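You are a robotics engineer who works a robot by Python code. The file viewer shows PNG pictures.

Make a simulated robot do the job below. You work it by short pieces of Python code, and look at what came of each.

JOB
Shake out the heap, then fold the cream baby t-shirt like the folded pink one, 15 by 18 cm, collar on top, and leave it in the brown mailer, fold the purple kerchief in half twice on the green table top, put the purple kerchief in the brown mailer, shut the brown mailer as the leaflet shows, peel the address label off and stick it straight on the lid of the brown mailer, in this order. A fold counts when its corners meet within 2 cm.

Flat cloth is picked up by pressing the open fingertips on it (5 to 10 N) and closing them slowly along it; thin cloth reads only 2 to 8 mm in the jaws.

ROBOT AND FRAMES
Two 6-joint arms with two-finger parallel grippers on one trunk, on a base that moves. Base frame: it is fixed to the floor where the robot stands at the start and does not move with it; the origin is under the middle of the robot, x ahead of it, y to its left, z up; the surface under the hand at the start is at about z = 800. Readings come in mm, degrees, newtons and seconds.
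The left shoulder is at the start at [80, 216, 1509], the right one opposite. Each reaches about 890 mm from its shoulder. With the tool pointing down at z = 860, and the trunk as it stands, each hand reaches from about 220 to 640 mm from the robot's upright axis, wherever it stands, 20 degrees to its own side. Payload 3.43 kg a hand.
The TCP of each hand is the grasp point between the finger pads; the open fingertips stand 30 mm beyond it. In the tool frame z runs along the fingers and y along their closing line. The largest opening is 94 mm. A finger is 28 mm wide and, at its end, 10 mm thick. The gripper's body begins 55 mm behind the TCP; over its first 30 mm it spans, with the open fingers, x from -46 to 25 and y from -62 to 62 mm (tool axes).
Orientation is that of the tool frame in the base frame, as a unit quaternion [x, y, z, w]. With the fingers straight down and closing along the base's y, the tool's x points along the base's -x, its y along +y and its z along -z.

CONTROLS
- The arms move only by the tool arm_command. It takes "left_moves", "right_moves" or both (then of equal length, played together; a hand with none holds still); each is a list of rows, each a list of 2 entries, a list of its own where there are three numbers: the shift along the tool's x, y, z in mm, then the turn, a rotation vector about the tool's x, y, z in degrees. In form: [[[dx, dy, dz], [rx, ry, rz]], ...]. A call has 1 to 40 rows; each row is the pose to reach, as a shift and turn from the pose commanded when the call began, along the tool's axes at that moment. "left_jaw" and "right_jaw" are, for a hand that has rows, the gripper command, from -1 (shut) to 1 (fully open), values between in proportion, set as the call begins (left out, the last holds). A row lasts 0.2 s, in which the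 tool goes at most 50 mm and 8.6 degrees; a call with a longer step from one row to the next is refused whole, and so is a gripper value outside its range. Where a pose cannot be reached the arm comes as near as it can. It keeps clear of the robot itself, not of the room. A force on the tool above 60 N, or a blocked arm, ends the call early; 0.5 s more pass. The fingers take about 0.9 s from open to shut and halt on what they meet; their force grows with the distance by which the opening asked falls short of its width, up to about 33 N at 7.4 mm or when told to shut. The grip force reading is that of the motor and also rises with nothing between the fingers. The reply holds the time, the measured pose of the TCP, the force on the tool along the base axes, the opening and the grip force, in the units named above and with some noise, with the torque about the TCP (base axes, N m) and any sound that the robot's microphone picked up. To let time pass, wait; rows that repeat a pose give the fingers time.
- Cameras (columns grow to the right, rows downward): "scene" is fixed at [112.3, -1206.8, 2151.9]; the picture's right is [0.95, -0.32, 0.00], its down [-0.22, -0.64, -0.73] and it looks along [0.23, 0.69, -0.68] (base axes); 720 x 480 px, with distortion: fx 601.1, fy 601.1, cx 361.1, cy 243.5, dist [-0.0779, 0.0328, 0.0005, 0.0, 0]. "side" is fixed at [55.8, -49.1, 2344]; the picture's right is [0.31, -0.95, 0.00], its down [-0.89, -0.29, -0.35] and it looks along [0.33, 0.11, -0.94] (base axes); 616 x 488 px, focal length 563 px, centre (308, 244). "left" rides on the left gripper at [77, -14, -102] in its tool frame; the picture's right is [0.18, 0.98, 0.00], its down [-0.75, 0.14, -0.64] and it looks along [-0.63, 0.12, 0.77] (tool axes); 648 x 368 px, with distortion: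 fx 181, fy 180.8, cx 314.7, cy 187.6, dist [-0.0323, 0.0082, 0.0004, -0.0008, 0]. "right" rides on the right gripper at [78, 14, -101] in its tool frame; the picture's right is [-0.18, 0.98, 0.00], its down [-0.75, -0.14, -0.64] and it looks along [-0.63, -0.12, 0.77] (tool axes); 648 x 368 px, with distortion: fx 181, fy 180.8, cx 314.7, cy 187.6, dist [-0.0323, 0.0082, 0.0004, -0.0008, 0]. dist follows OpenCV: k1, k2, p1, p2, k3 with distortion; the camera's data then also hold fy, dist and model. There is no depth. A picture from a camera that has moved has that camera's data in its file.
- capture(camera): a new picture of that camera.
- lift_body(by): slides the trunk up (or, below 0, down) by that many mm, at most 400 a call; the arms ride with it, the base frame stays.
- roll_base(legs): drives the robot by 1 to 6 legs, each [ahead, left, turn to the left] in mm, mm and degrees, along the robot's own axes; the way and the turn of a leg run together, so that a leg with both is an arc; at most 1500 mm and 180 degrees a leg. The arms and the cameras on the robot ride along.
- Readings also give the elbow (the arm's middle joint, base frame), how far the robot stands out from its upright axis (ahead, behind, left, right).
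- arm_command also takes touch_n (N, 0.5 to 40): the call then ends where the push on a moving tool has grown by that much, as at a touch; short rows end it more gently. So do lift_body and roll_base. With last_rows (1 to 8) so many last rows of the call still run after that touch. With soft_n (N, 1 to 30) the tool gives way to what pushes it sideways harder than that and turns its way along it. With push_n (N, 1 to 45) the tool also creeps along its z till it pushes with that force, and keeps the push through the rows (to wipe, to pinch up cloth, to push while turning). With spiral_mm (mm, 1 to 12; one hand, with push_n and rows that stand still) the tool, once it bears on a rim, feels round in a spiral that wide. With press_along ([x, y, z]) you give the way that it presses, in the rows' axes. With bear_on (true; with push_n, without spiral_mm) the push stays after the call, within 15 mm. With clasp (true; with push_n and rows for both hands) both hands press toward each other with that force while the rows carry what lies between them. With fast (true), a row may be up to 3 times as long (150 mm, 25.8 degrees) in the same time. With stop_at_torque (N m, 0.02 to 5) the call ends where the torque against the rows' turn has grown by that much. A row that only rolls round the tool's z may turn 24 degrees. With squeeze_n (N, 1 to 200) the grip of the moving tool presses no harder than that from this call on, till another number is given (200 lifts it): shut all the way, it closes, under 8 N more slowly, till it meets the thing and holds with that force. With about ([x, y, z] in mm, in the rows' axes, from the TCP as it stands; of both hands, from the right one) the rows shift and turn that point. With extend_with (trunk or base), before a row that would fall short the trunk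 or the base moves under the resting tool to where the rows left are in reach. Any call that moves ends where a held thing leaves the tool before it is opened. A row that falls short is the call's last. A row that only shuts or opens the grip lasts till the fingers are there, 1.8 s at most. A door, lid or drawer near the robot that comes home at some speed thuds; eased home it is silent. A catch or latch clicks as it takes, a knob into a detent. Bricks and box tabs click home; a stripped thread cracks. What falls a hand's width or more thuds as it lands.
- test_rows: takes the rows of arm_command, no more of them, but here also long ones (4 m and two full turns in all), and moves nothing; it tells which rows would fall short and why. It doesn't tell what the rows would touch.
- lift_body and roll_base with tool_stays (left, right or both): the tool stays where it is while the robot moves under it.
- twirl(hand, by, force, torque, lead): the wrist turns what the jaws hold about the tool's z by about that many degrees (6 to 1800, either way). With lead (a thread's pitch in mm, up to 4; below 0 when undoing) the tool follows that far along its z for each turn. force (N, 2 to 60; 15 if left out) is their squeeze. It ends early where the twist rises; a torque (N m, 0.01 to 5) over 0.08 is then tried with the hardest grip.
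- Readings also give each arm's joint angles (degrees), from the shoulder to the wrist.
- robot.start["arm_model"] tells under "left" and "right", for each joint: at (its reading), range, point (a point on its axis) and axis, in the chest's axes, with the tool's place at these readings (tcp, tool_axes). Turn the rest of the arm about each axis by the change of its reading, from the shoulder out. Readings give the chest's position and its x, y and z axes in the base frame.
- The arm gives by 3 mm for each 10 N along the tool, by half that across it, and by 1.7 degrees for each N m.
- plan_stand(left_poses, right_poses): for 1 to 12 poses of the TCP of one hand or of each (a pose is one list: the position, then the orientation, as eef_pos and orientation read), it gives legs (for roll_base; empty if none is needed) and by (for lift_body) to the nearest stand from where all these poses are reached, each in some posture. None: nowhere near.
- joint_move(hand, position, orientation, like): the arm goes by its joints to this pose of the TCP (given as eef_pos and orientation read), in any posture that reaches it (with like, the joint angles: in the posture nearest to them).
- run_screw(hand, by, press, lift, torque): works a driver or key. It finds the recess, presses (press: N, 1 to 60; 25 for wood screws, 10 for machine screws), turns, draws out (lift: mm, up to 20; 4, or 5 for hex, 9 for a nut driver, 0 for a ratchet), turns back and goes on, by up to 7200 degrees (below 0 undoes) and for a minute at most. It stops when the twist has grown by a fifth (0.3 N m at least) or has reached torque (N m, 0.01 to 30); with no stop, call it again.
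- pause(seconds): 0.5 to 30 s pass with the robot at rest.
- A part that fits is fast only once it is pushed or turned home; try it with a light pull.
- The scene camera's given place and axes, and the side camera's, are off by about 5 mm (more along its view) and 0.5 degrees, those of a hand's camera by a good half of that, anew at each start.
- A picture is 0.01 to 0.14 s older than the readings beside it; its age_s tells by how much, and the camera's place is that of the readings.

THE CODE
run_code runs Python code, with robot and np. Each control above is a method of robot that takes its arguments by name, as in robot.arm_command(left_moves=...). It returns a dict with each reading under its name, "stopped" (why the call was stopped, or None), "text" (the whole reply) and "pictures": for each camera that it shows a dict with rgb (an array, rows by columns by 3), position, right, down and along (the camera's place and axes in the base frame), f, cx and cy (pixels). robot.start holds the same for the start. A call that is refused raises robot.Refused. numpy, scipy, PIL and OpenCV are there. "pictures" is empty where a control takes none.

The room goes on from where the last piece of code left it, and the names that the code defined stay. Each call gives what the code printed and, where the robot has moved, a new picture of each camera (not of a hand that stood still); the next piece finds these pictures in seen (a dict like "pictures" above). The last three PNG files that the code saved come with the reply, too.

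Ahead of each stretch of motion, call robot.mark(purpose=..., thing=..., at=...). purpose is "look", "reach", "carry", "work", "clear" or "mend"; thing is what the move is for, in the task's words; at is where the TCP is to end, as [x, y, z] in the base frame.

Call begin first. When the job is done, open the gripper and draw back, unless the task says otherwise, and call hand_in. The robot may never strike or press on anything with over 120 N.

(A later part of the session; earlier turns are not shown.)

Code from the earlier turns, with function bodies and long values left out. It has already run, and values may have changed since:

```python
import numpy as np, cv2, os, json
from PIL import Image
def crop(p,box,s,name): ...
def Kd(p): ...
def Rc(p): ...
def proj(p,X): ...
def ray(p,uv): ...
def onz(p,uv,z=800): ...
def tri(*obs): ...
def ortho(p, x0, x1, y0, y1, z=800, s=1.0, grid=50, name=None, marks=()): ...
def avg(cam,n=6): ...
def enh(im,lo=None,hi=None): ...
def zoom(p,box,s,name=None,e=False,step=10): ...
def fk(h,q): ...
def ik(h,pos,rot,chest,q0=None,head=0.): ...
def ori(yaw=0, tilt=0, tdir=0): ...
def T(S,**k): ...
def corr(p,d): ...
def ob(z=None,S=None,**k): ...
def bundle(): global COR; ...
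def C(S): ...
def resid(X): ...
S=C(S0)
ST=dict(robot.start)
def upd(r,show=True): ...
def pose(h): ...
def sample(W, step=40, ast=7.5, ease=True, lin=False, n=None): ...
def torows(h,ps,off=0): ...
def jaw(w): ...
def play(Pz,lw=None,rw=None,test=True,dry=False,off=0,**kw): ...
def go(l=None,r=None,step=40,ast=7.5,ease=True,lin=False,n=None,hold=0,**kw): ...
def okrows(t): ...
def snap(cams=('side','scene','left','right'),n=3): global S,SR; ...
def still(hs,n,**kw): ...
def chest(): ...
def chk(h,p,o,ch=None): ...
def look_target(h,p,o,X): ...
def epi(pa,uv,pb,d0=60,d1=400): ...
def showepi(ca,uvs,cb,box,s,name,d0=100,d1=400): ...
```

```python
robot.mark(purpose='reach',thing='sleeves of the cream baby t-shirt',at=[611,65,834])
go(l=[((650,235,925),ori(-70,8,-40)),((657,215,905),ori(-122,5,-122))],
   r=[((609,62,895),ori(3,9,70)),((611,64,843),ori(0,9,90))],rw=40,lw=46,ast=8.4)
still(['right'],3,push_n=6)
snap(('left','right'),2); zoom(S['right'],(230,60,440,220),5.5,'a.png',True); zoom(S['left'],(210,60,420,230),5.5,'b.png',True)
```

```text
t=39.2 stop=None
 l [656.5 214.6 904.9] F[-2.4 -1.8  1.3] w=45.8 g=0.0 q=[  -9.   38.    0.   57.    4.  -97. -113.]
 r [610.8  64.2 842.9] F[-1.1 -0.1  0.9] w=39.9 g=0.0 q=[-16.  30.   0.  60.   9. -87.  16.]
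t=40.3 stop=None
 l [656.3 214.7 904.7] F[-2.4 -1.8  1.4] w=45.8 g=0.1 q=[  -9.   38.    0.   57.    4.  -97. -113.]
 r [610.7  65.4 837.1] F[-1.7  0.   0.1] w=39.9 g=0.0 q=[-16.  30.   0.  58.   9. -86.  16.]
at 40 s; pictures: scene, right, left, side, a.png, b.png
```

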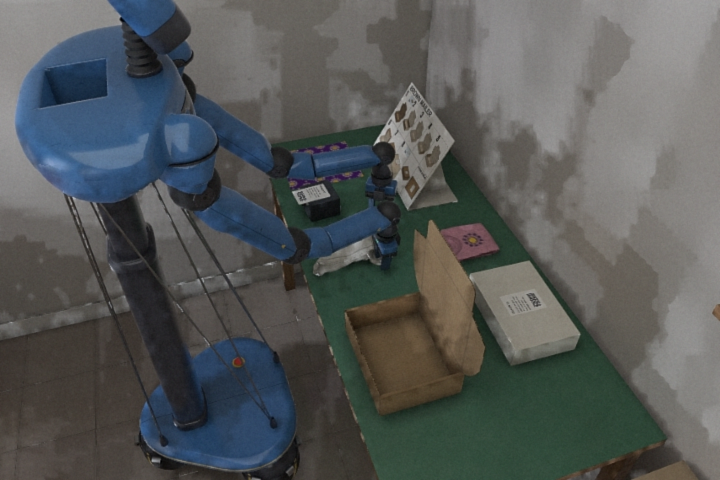

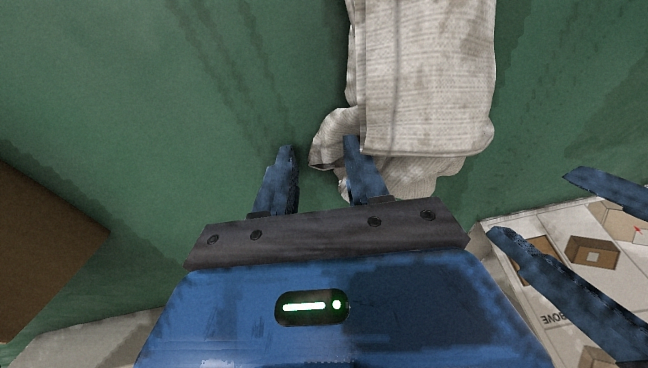

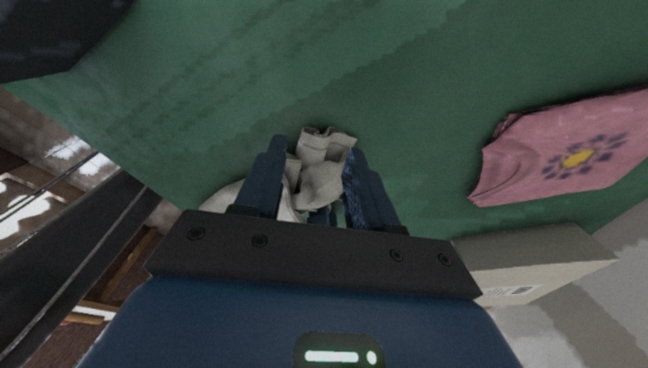

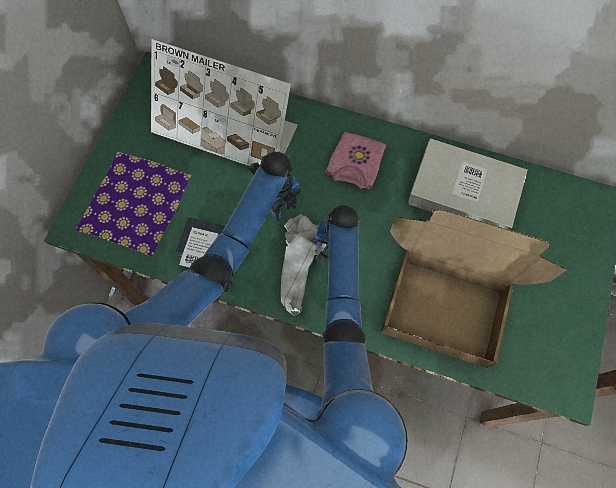

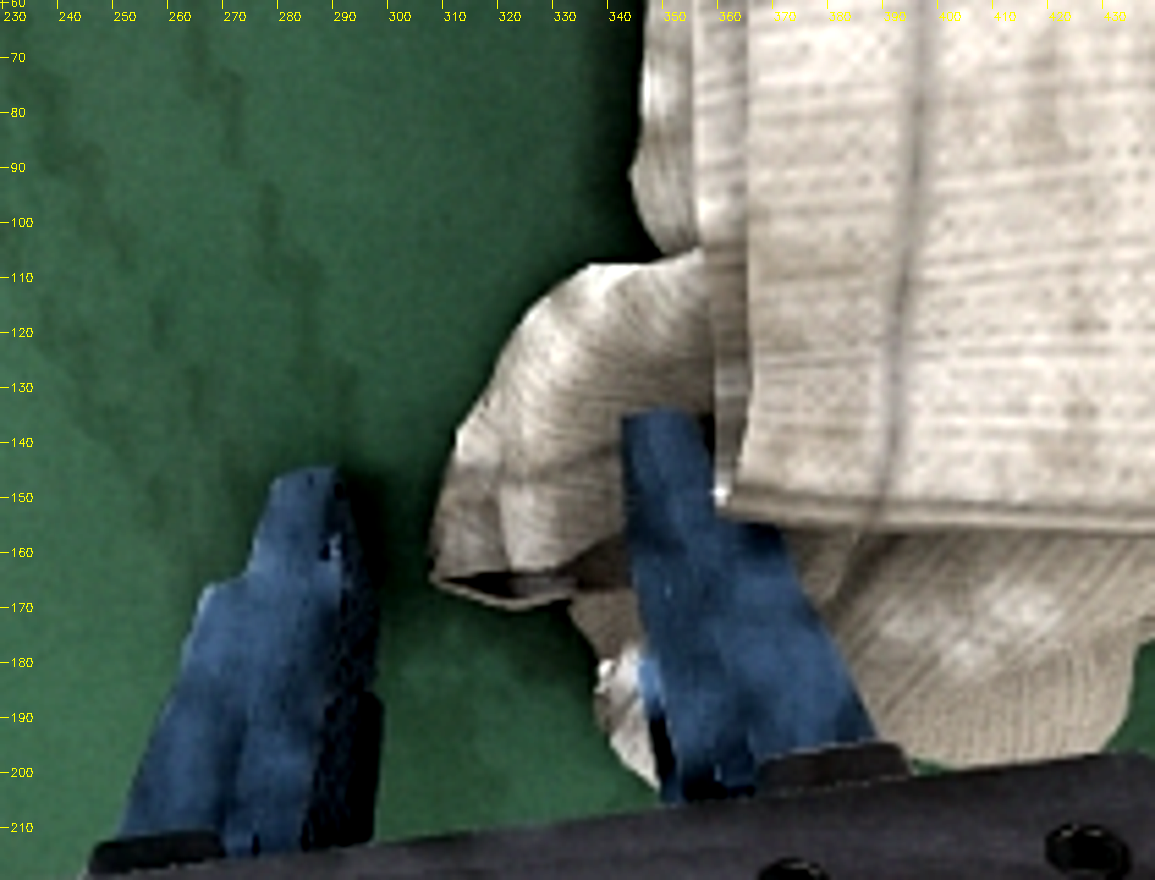

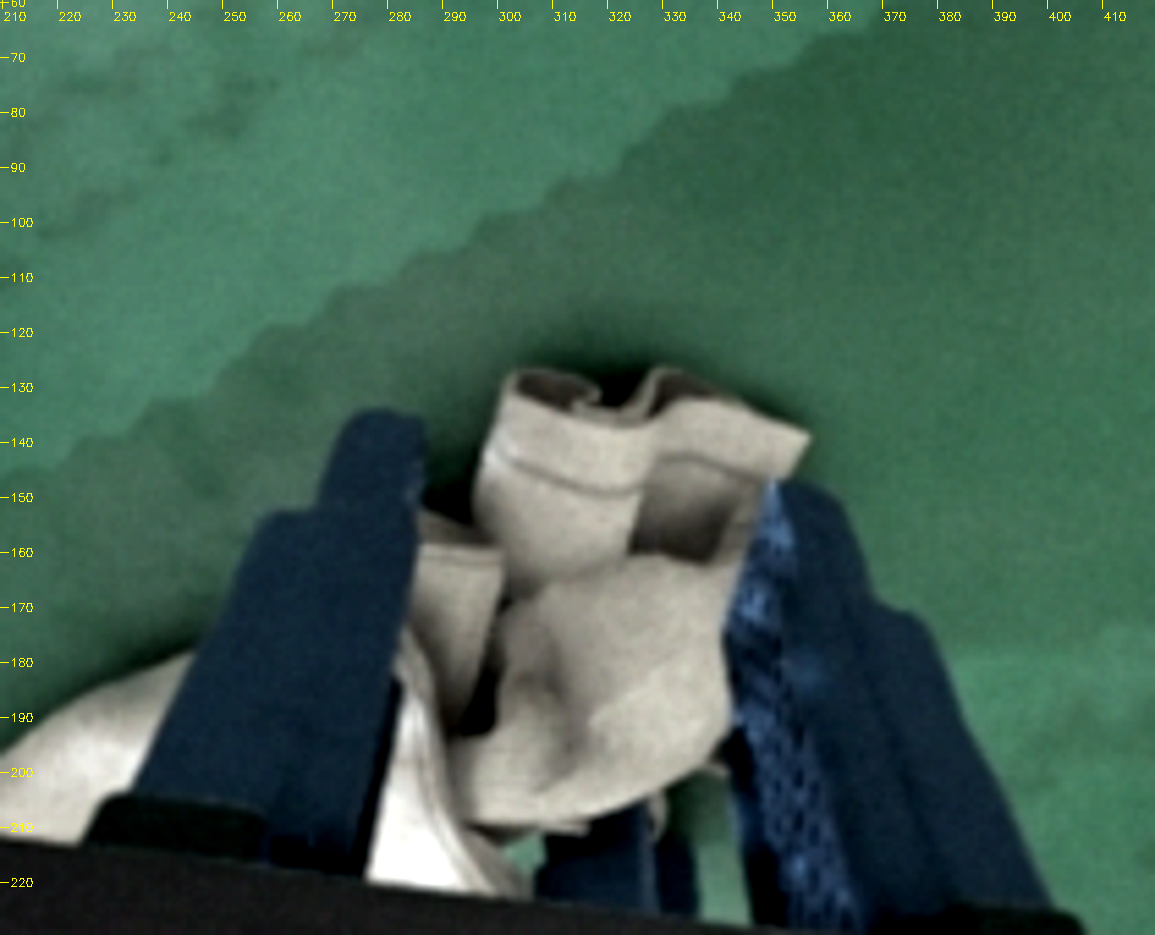

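```python
go(r=[(610.7,65.8,834.0)],n=1,hold=1)
robot.mark(purpose='work',thing='sleeves of the cream baby t-shirt',at=[611,66,834])
still(['right'],1,rw=0,squeeze_n=25)
robot.mark(purpose='reach',thing='left sleeve of the cream baby t-shirt',at=[672,192,833])
go(l=[((668,198,870),ori(-122,3,-122)),((672,192,838),ori(-122,0))],
   r=[((611,63,842),ori(-5,18,90)),((611,60,848),ori(-10,24,90))],lw=40,step=25)
still(['left'],5,push_n=7)
snap(('left','right'),2); zoom(S['right'],(230,60,440,220),5.5,'a.png',True); zoom(S['left'],(210,60,420,230),5.5,'b.png',True)
```

```text
t=40.8 stop=None
 l [656.3 214.7 904.8] F[-2.3 -1.8  1.3] w=45.8 g=0.1 q=[  -9.   38.    0.   57.    4.  -97. -113.]
 r [611.1  65.4 834.6] F[-1.6 -0.6  2.1] w=39.9 g=0.1 q=[-16.  30.   0.  58.   9. -85.  16.]
t=42.6 stop=None
 l [656.4 214.7 904.7] F[-2.4 -1.8  1.3] w=45.8 g=0.1 q=[  -9.   38.    0.   57.    4.  -97. -113.]
 r [611.   66.3 834. ] F[-1.3  0.5  1.8] w=3.1 g=28.0 q=[-16.  31.   0.  57.   9. -85.  16.]
t=43.9 stop=None
 l [672.1 192.6 837.7] F[-2.4 -2.   0.2] w=39.9 g=0.0 q=[ -12.   46.    0.   31.    0.  -77. -110.]
 r [610.8  59.4 848.2] F[-1.7  1.6 -0.2] w=3.1 g=28.2 q=[-10.  28.   0.  62.  24. -85.  20.]
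t=45.6 stop=None
 l [672.4 192.4 833.2] F[-2.1 -0.2  6.9] w=40.2 g=0.1 q=[ -12.   47.    0.   27.    0.  -74. -110.]
 r [610.3  59.4 848.1] F[-0.2  0.8 -0.4] w=3.1 g=28.5 q=[-10.  28.   0.  62.  23. -85.  20.]
at 48 s; pictures: scene, right, left, side, a.png, b.png
```

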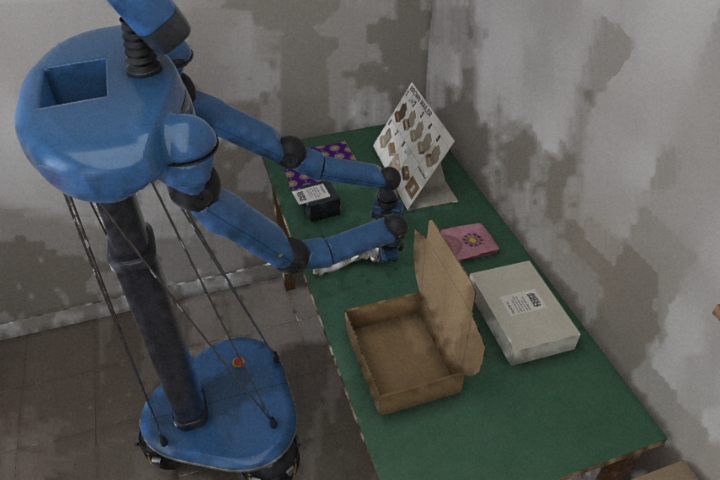

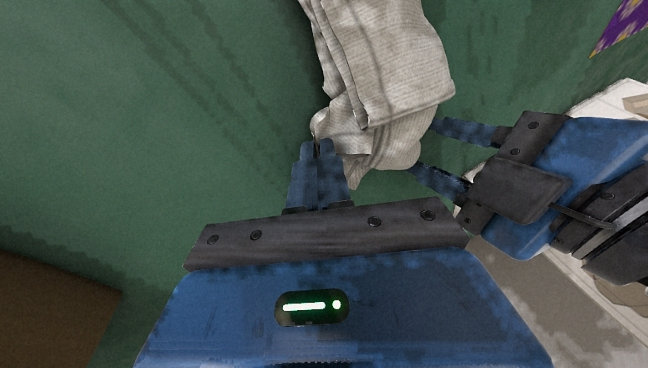

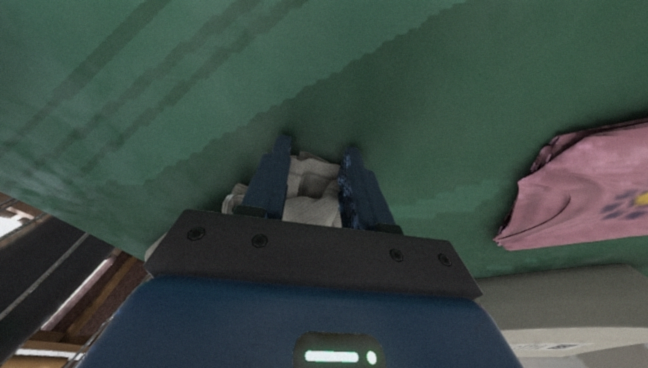

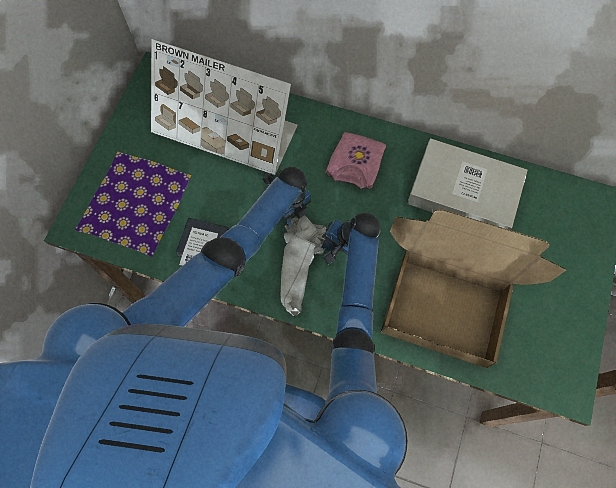

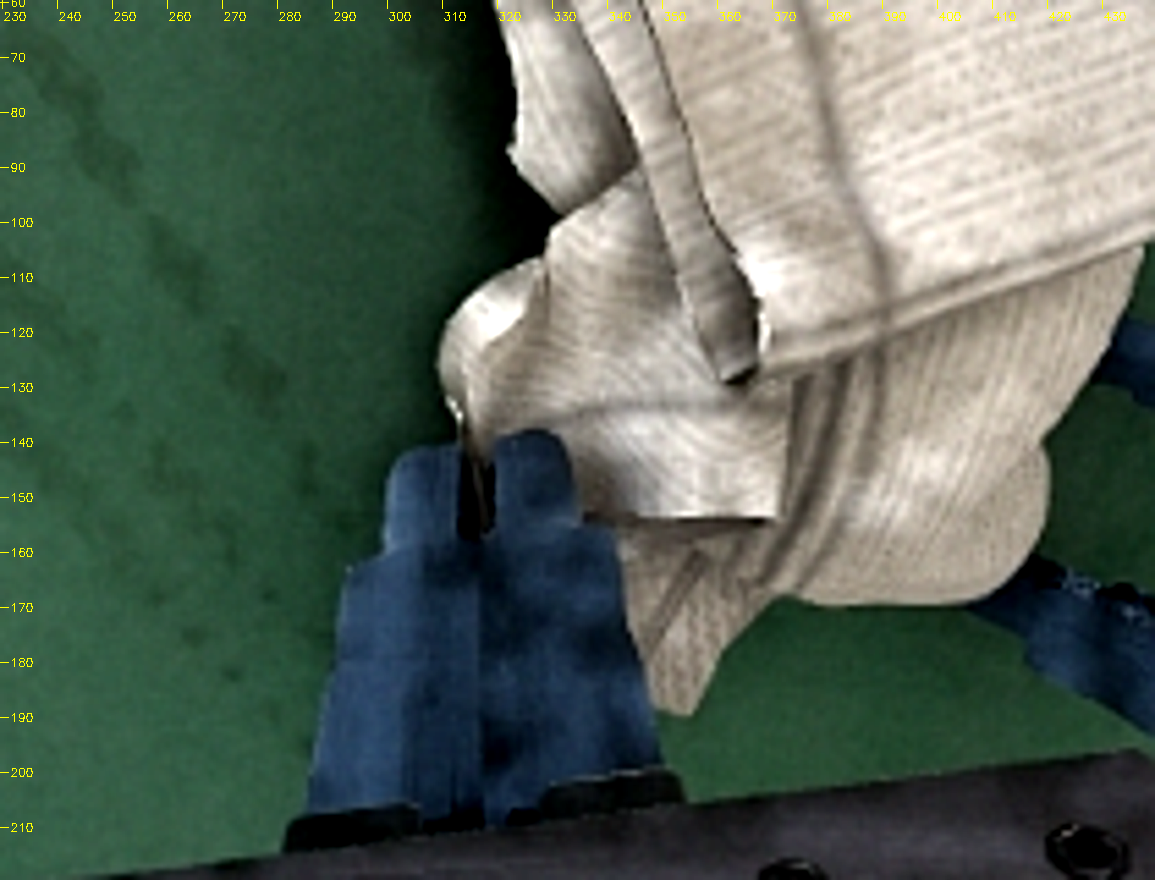

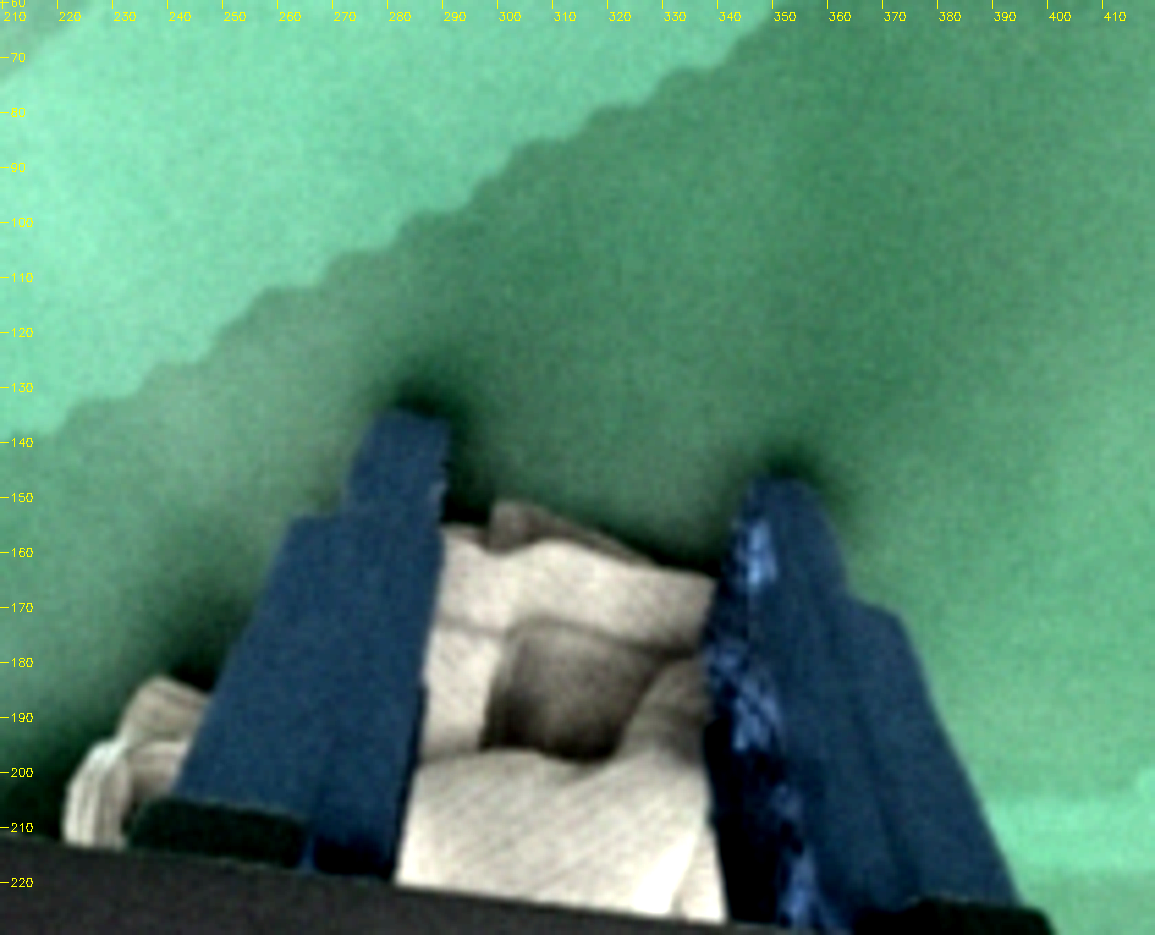

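```python
robot.mark(purpose='work',thing='left sleeve of the cream baby t-shirt',at=[672,192,833])
still(['left'],2,push_n=7,lw=0,squeeze_n=25)
assert ST['left_gripper_width']>1.5
robot.mark(purpose='work',thing='cream baby t-shirt (lift and spread)',at=[590,250,1190])
go(l=[((660,205,890),ori(-115,5,0)),((625,230,1030),ori(-100,27,0)),((590,250,1190),ori(-90,50,0))],
   r=[((612,45,895),ori(-25,20,70)),((600,0,1030),ori(-60,30,25)),((590,-10,1190),ori(-90,50,0))],step=38)
snap(n=3); zoom(S['side'],(230,140,400,290),6,'a.png',True); zoom(S['scene'],(310,110,440,270),6,'b.png',True)
```

```text
t=50.1 stop=None
 l [673.3 192.  833.6] F[-1.7 -0.7  6. ] w=3.5 g=32.8 q=[ -12.   48.    0.   26.    0.  -74. -110.]
 r [610.2  59.4 848.5] F[-1.1  1.5 -0.4] w=3.1 g=28.0 q=[-10.  28.   0.  62.  23. -85.  20.]
t=53.2 stop=None
 l [ 588.1  250.1 1185.6] F[-1.8 -1.2  1.2] w=3.5 g=33.1 q=[ -11.   20.    0.  133.   -8. -104.  -85.]
 r [ 591.5  -10.7 1189.1] F[-1.3  0.6 -1.1] w=3.1 g=28.2 q=[ -17.   22.    0.  130.  -13. -104.   98.]
at 55 s; pictures: scene, right, left, side, a.png, b.png
```

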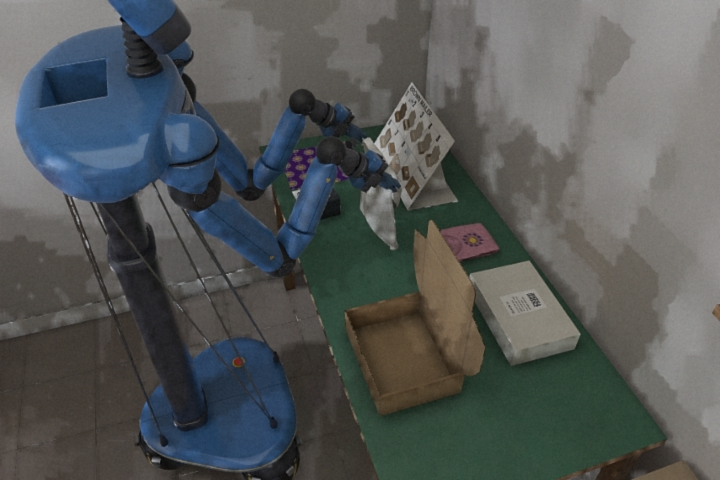

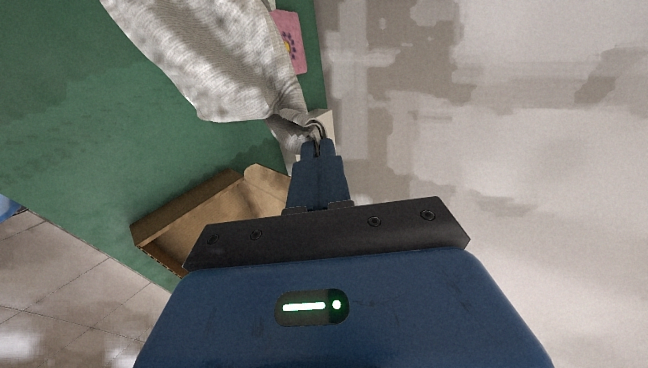

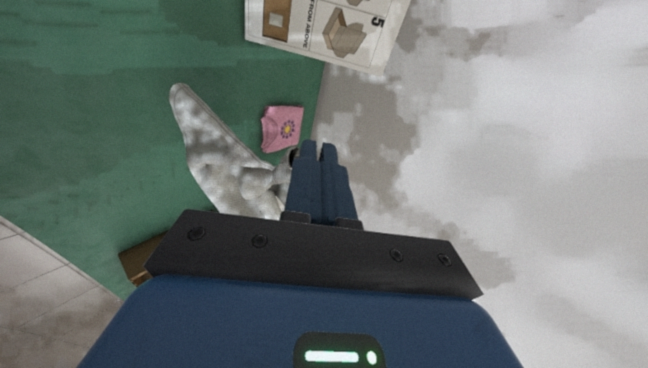

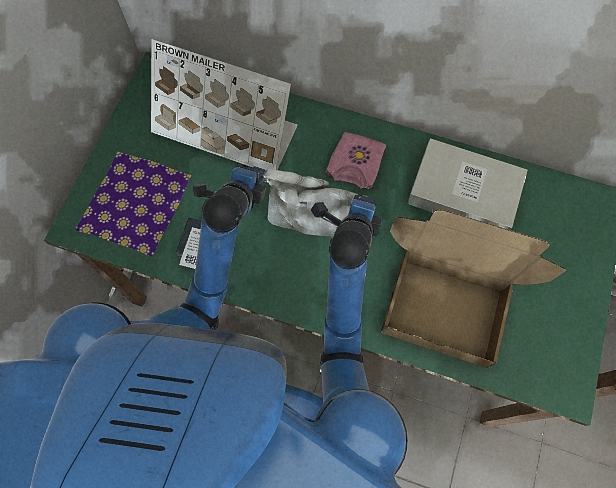

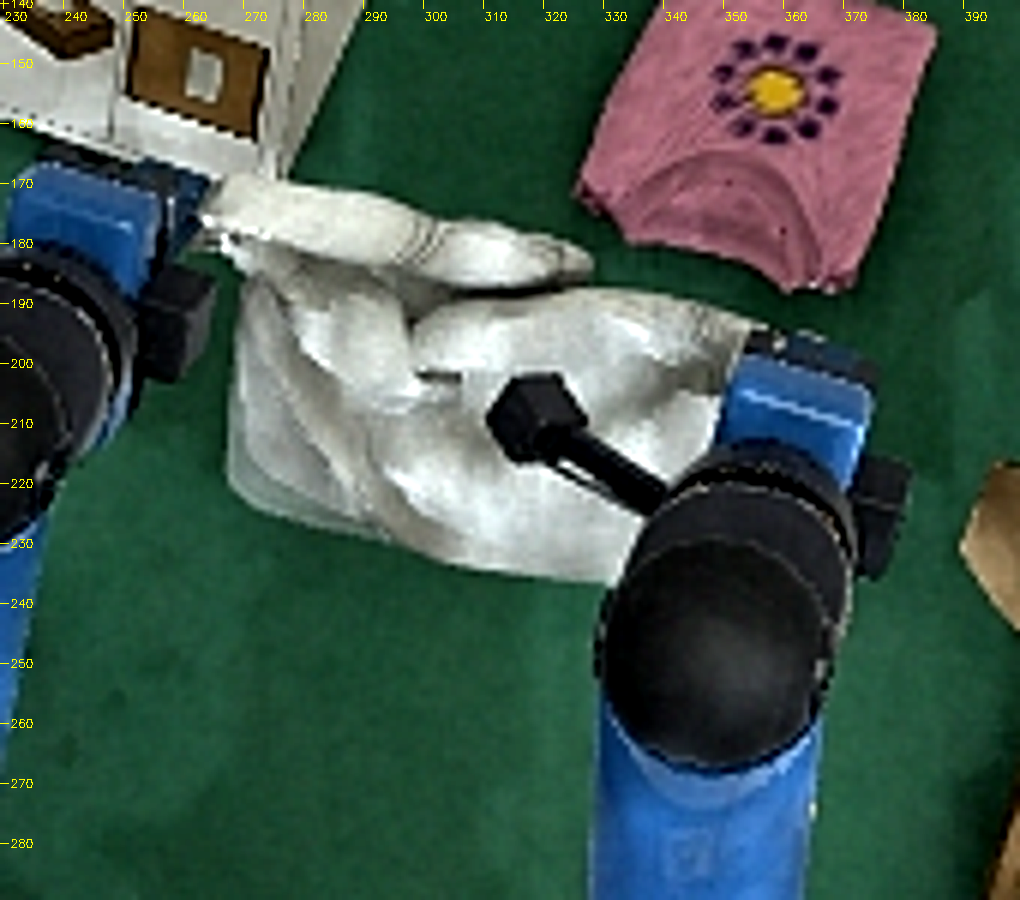

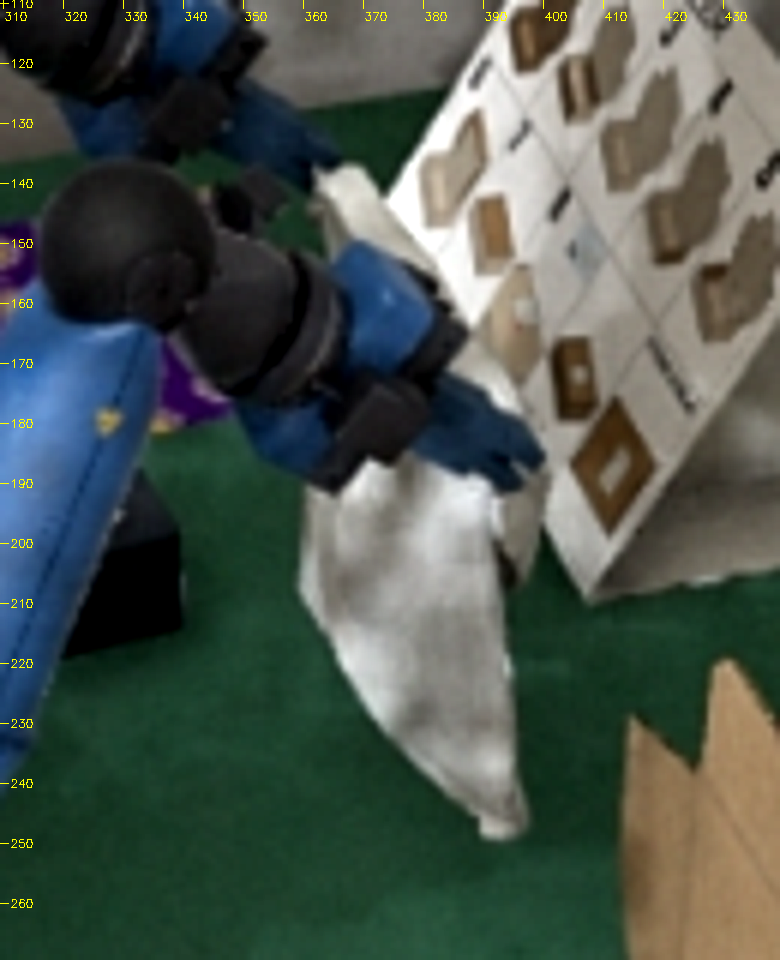

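```python
robot.mark(purpose='work',thing='cream baby t-shirt (spread)',at=[590,330,1190])
go(l=[((588,300,1190),ori(-90,50,0))],r=[((588,-35,1190),ori(-90,50,0))],step=25)
snap(n=3); zoom(S['side'],(210,140,400,290),6,'a.png',True); zoom(S['scene'],(310,110,440,270),6,'b.png',True)
```

```text
t=56.3 stop=None
 l [ 587.6  300.  1190.2] F[-3.3 -2.4  1.8] w=3.5 g=32.7 q=[  -3.   20.    0.  134.   -3. -104.  -89.]
 r [ 589.   -34.9 1189.4] F[-0.9  0.9 -0.9] w=3.1 g=27.7 q=[ -14.   21.    0.  132.  -11. -104.   96.]
at 57 s; pictures: scene, right, left, side, a.png, b.png
```

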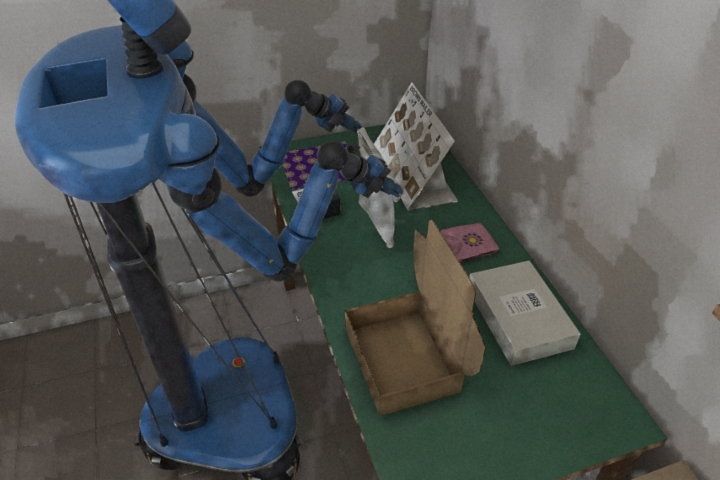

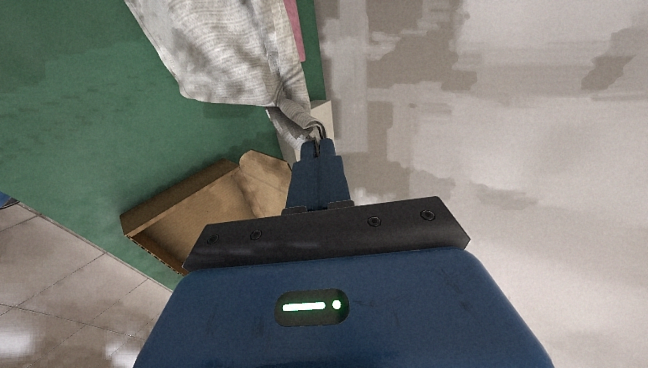

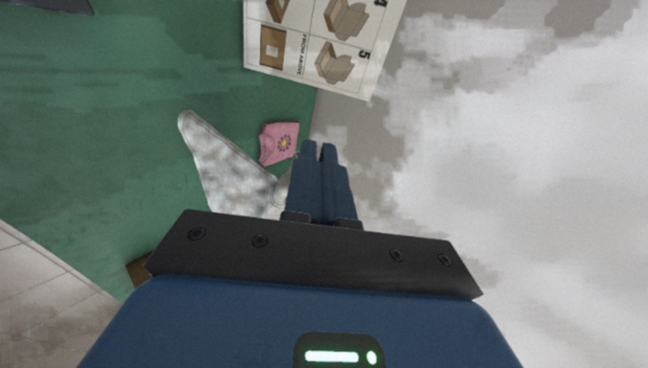

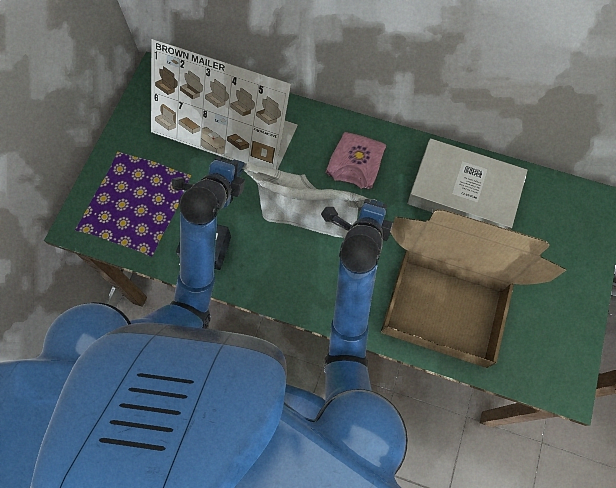

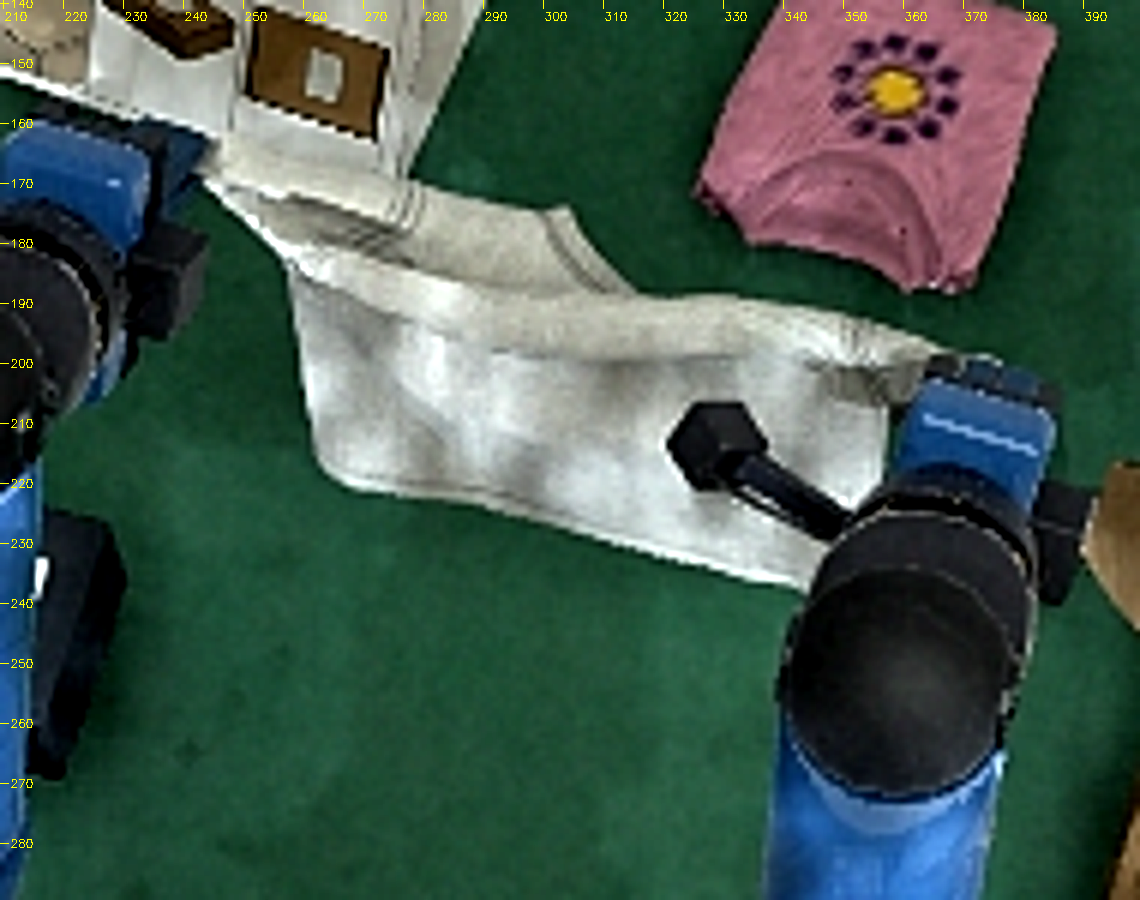

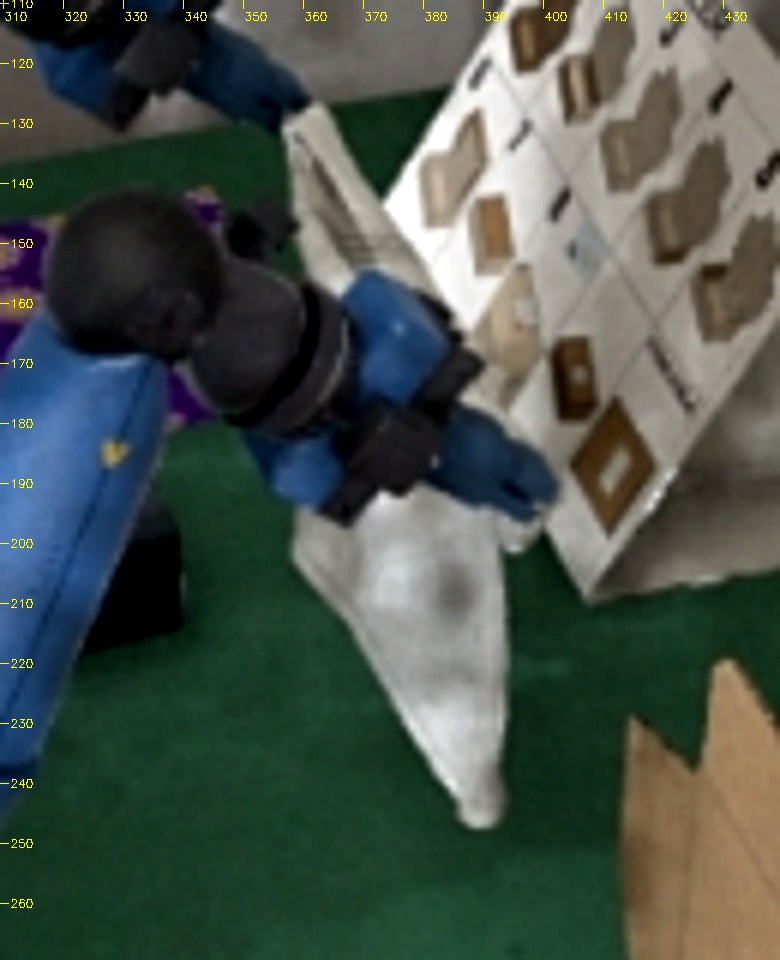

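```python
print('hem',T(S,side=(263,217),scene=(358,203)),T(S,side=(348,238),scene=(389,247)))
def tip(p,o,d=30): return (np.array(p,float)-o.apply([0,0,d]),o)
o=ori(-90,50,0)
robot.mark(purpose='work',thing='cream baby t-shirt (shake out)',at=[588,320,1190])
seq=[(0,15,1230),(0,25,1160),(0,30,1235),(0,30,1160),(0,30,1200),(0,30,1200)]
play({'left':[(np.array([588,304+dy,z]),o) for dx,dy,z in seq],'right':[(np.array([588,-39+dy,z]),o) for dx,dy,z in seq]},fast=True)
robot.mark(purpose='carry',thing='cream baby t-shirt',at=[390,335,1110])
W=[(500,1140,48),(410,1088,43)]
go(l=[tip((x,336,z),ori(-90,t,0)) for x,z,t in W],r=[tip((x,-7,z),ori(-90,t,0)) for x,z,t in W],step=30)
snap(n=2); zoom(S['side'],(200,190,390,330),6,'a.png',True); zoom(S['scene'],(270,130,400,300),6,'b.png',True)
```

```text
hem (array([595.9, 254.9, 913.2]), [1.4, 1.2]) (array([609.5,  14.3, 922. ]), [0.1, 0.1])
t=58.9 stop=None
 l [ 587.7  333.7 1200.2] F[-3.2 -2.3  0.4] w=3.5 g=33.5 q=[   3.   22.    0.  134.    3. -106.  -91.]
 r [ 587.4   -8.9 1200.7] F[-1.3  0.6 -0.2] w=3.1 g=27.9 q=[ -18.   23.    0.  131.  -14. -105.   98.]
NOT RUN: left hand would fall short: row 4, 5, 6, 7, 8, 9 (row 4: joint 3 at its end (1 is at the shoulder); short by 16.0 mm and 0.0 degrees; no clear posture reaches the last pose from here; it does with the base -100.0 mm ahead and 0.0 to the left; with extend_with the robot looks for a place from which the rows are in reach)
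right hand would fall short: row 5, 6, 7, 8, 9 (row 5: joint 3 at its end (1 is at the shoulder); short by 13.0 mm and 0.0 degrees; the last pose is in reach with the trunk moved by 100.0 mm; with extend_with the robot looks for a place from which the rows are in reach)
Traceback (most recent call last):
  File "code31", line 10, in <module>
    go(l=[tip((x,336,z),ori(-90,t,0)) for x,z,t in W],r=[tip((x,-7,z),ori(-90,t,0)) for x,z,t in W],step=30)
    ~~^^^^^^^^^^^^^^^^^^^^^^^^^^^^^^^^^^^^^^^^^^^^^^^^^^^^^^^^^^^^^^^^^^^^^^^^^^^^^^^^^^^^^^^^^^^^^^^^^^^^^^
  File "code10", line 56, in go
    return play(Pz,**kw)
  File "code10", line 43, in play
    if not okrows(t): print('NOT RUN:',t['text']); raise RuntimeError('rows fall short')
                                                   ^^^^^^^^^^^^^^^^^^^^^^^^^^^^^^^^^^^^^
RuntimeError: rows fall short
at 60 s; pictures: scene, right, left, side
```

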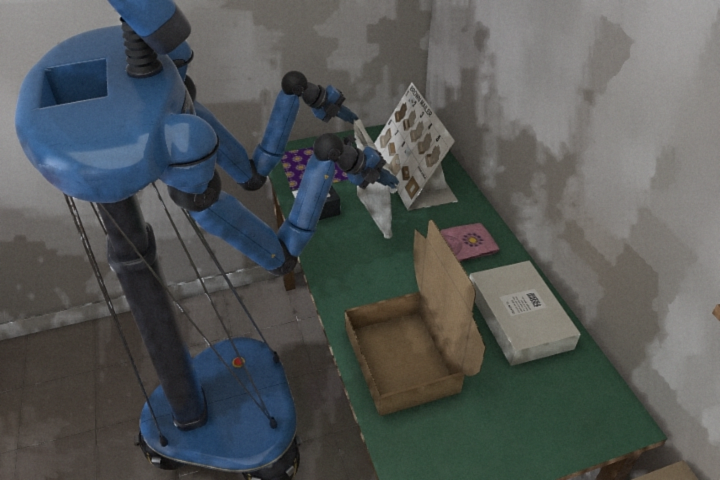

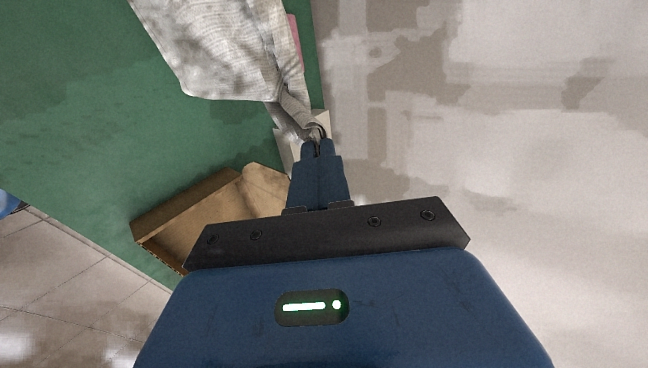

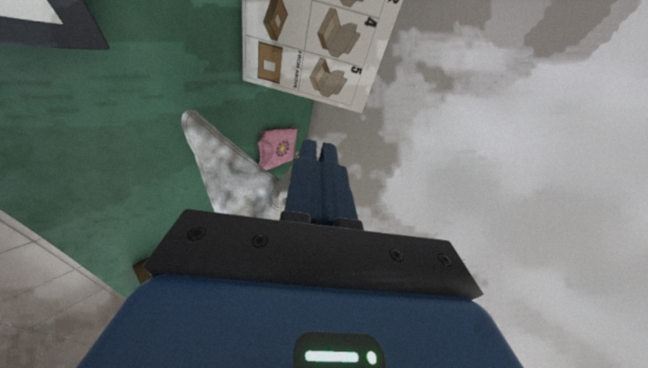

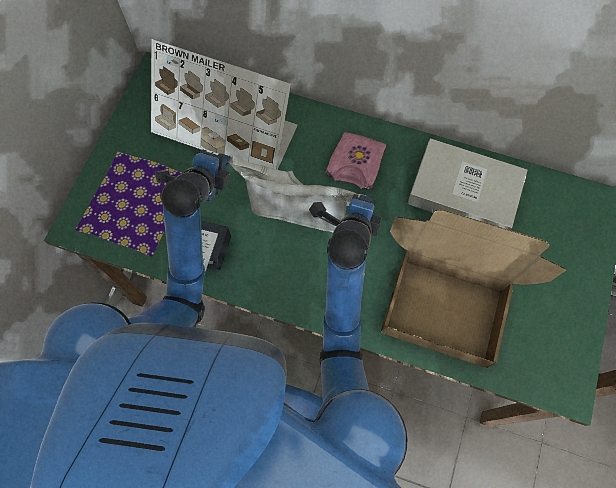

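```python
for dz in (0,50,90):
    ch=chest()+[0,0,dz]; print('dz',dz)
    for x,z in [(410,1085),(440,1085),(470,1085),(715,850),(715,815)]:
        s=''
        for t in (20,30,40,50):
            p,o=tip((x,336,z),ori(-90,t,0)); q,e,_=ik('left',p,o,ch,ST['left_joint angles']); 
            p,o=tip((x,-7,z),ori(-90,t,0)); q2,e2,_=ik('right',p,o,ch,ST['right_joint angles']); s+=' | t%d e%.0f/%.0f j4=%.0f j6=%.0f'%(t,e,e2,q[3],q[5])
        print(x,z,s)
snap(n=3); zoom(S['side'],(210,140,400,290),6,'a.png',True); zoom(S['right'],(120,0,350,170),5,'b.png',True)
```

```text
dz 0
410 1085  | t20 e62/56 j4=147 j6=-115 | t30 e55/37 j4=147 j6=-115 | t40 e65/37 j4=147 j6=-115 | t50 e70/39 j4=147 j6=-68
440 1085  | t20 e51/51 j4=147 j6=-115 | t30 e33/23 j4=147 j6=-115 | t40 e42/18 j4=147 j6=-112 | t50 e51/24 j4=147 j6=-81
470 1085  | t20 e48/48 j4=144 j6=-115 | t30 e18/19 j4=147 j6=-115 | t40 e18/0 j4=147 j6=-109 | t50 e28/5 j4=147 j6=-88
715 850  | t20 e0/0 j4=63 j6=-74 | t30 e0/0 j4=72 j6=-65 | t40 e0/0 j4=76 j6=-54 | t50 e0/0 j4=78 j6=-41
715 815  | t20 e0/0 j4=56 j6=-67 | t30 e0/0 j4=65 j6=-59 | t40 e0/0 j4=69 j6=-47 | t50 e0/0 j4=70 j6=-34
dz 50
410 1085  | t20 e25/26 j4=147 j6=-115 | t30 e25/4 j4=147 j6=-113 | t40 e38/13 j4=147 j6=-90 | t50 e32/9 j4=147 j6=-63
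440 1085  | t20 e23/25 j4=144 j6=-115 | t30 e3/0 j4=147 j6=-111 | t40 e16/0 j4=147 j6=-94 | t50 e16/0 j4=147 j6=-72
470 1085  | t20 e22/23 j4=139 j6=-115 | t30 e0/0 j4=143 j6=-111 | t40 e0/0 j4=146 j6=-95 | t50 e0/0 j4=146 j6=-77
715 850  | t20 e0/0 j4=52 j6=-64 | t30 e0/0 j4=61 j6=-56 | t40 e0/0 j4=65 j6=-44 | t50 e0/0 j4=66 j6=-31
715 815  | t20 e0/0 j4=40 j6=-55 | t30 e0/0 j4=51 j6=-48 | t40 e0/0 j4=56 j6=-37 | t50 e0/0 j4=56 j6=-23
dz 90
410 1085  | t20 e1/5 j4=144 j6=-115 | t30 e3/0 j4=147 j6=-100 | t40 e8/0 j4=147 j6=-81 | t50 e0/0 j4=147 j6=-63
440 1085  | t20 e2/4 j4=140 j6=-115 | t30 e0/0 j4=143 j6=-101 | t40 e0/0 j4=145 j6=-85 | t50 e0/0 j4=144 j6=-66
470 1085  | t20 e1/2 j4=135 j6=-115 | t30 e0/0 j4=139 j6=-102 | t40 e0/0 j4=141 j6=-86 | t50 e0/0 j4=141 j6=-68
715 850  | t20 e0/0 j4=38 j6=-54 | t30 e0/0 j4=50 j6=-47 | t40 e0/0 j4=54 j6=-36 | t50 e0/0 j4=54 j6=-22
715 815  | t20 e4/11 j4=12 j6=-37 | t30 e0/0 j4=34 j6=-36 | t40 e0/0 j4=40 j6=-26 | t50 e0/0 j4=39 j6=-12
at 60 s; pictures: a.png, b.png
```

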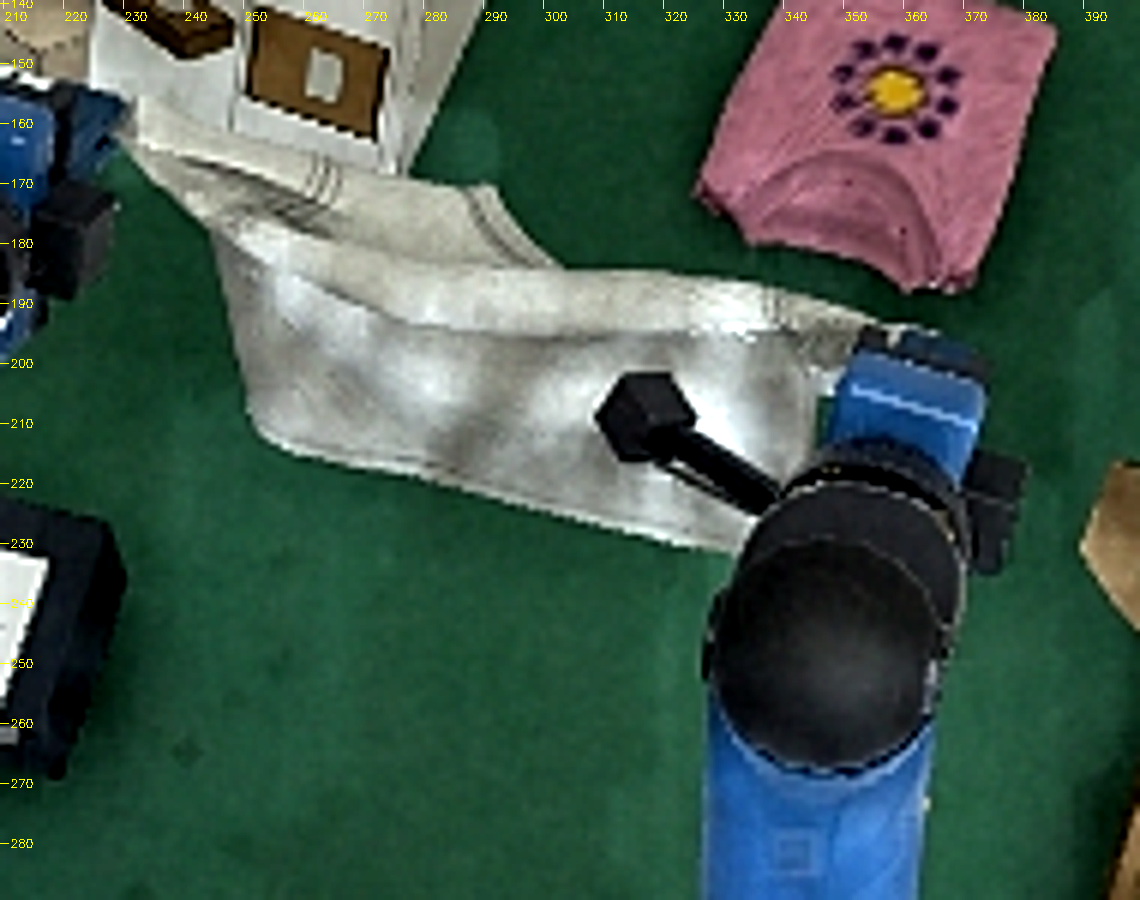

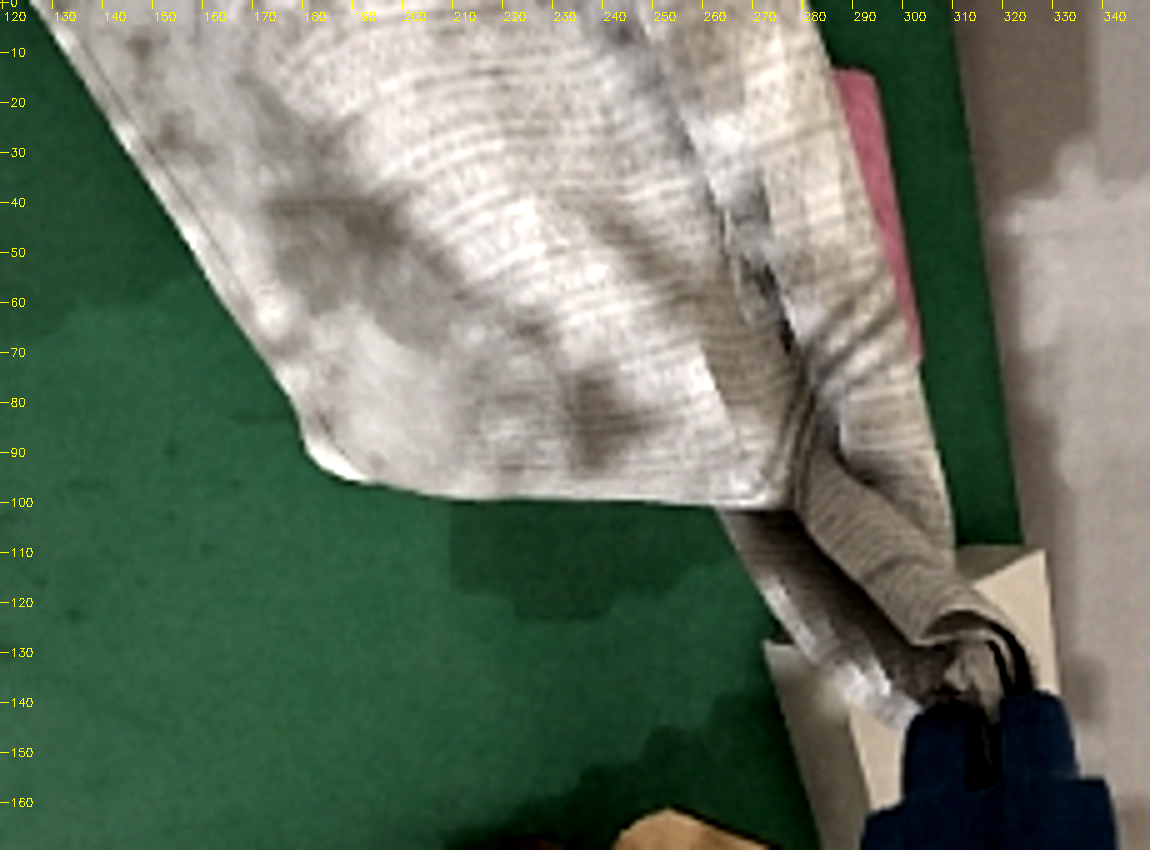

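```python
robot.mark(purpose='carry',thing='cream baby t-shirt',at=[700,336,900])
upd(robot.lift_body(by=70,tool_stays='both'))
def both(W,yl,yr,yawl=-90,yawr=-90,**kw):
    return go(l=[tip((x,yl,z),ori(yawl,t,0)) for x,z,t in W],r=[tip((x,yr,z),ori(yawr,t,0)) for x,z,t in W],**kw)
both([(510,1130,40),(442,1078,30)],336,-7,step=28)
both([(470,1058,30),(540,1005,32),(640,930,38),(725,880,42)],336,-7,step=35)
snap(n=3); ortho(S['side'],340,840,-100,420,z=830,s=2,name='a.png'); zoom(S['scene'],(320,180,440,290),8,'b.png',True); zoom(S['right'],(100,0,400,200),4,'c.png',True,step=20)
```

```text
t=61.6 stop=None
 l [ 588.4  333.9 1199.2] F[-2.4 -0.1  1.5] w=3.5 g=33.2 q=[  3.  12.   0. 131.   3. -93. -92.]
 r [ 588.1   -9.2 1199.1] F[-0.6  1.1 -0.8] w=3.1 g=27.8 q=[-18.  14.   0. 128. -13. -93. 101.]
t=64.0 stop=None
 l [ 426.4  336.  1104.9] F[ 0.3 -0.1  1.1] w=3.5 g=33.3 q=[   5.  -10.    0.  145.    2. -105.  -94.]
 r [ 425.6   -6.3 1105.9] F[-0.7  0.1  0.5] w=3.1 g=27.5 q=[ -26.   -6.    0.  141.  -14. -108.  109.]
t=67.6 stop=None
 l [703.9 335.9 901.6] F[-2.1 -0.6  2.3] w=3.5 g=33.0 q=[  2.  19.   0.  66.   2. -43. -93.]
 r [704.4  -7.3 902. ] F[-1.8  0.5  0.3] w=3.1 g=27.3 q=[-13.  22.   0.  62. -13. -44. 109.]
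at 68 s; pictures: scene, right, left, side, a.png, b.png, c.png
```

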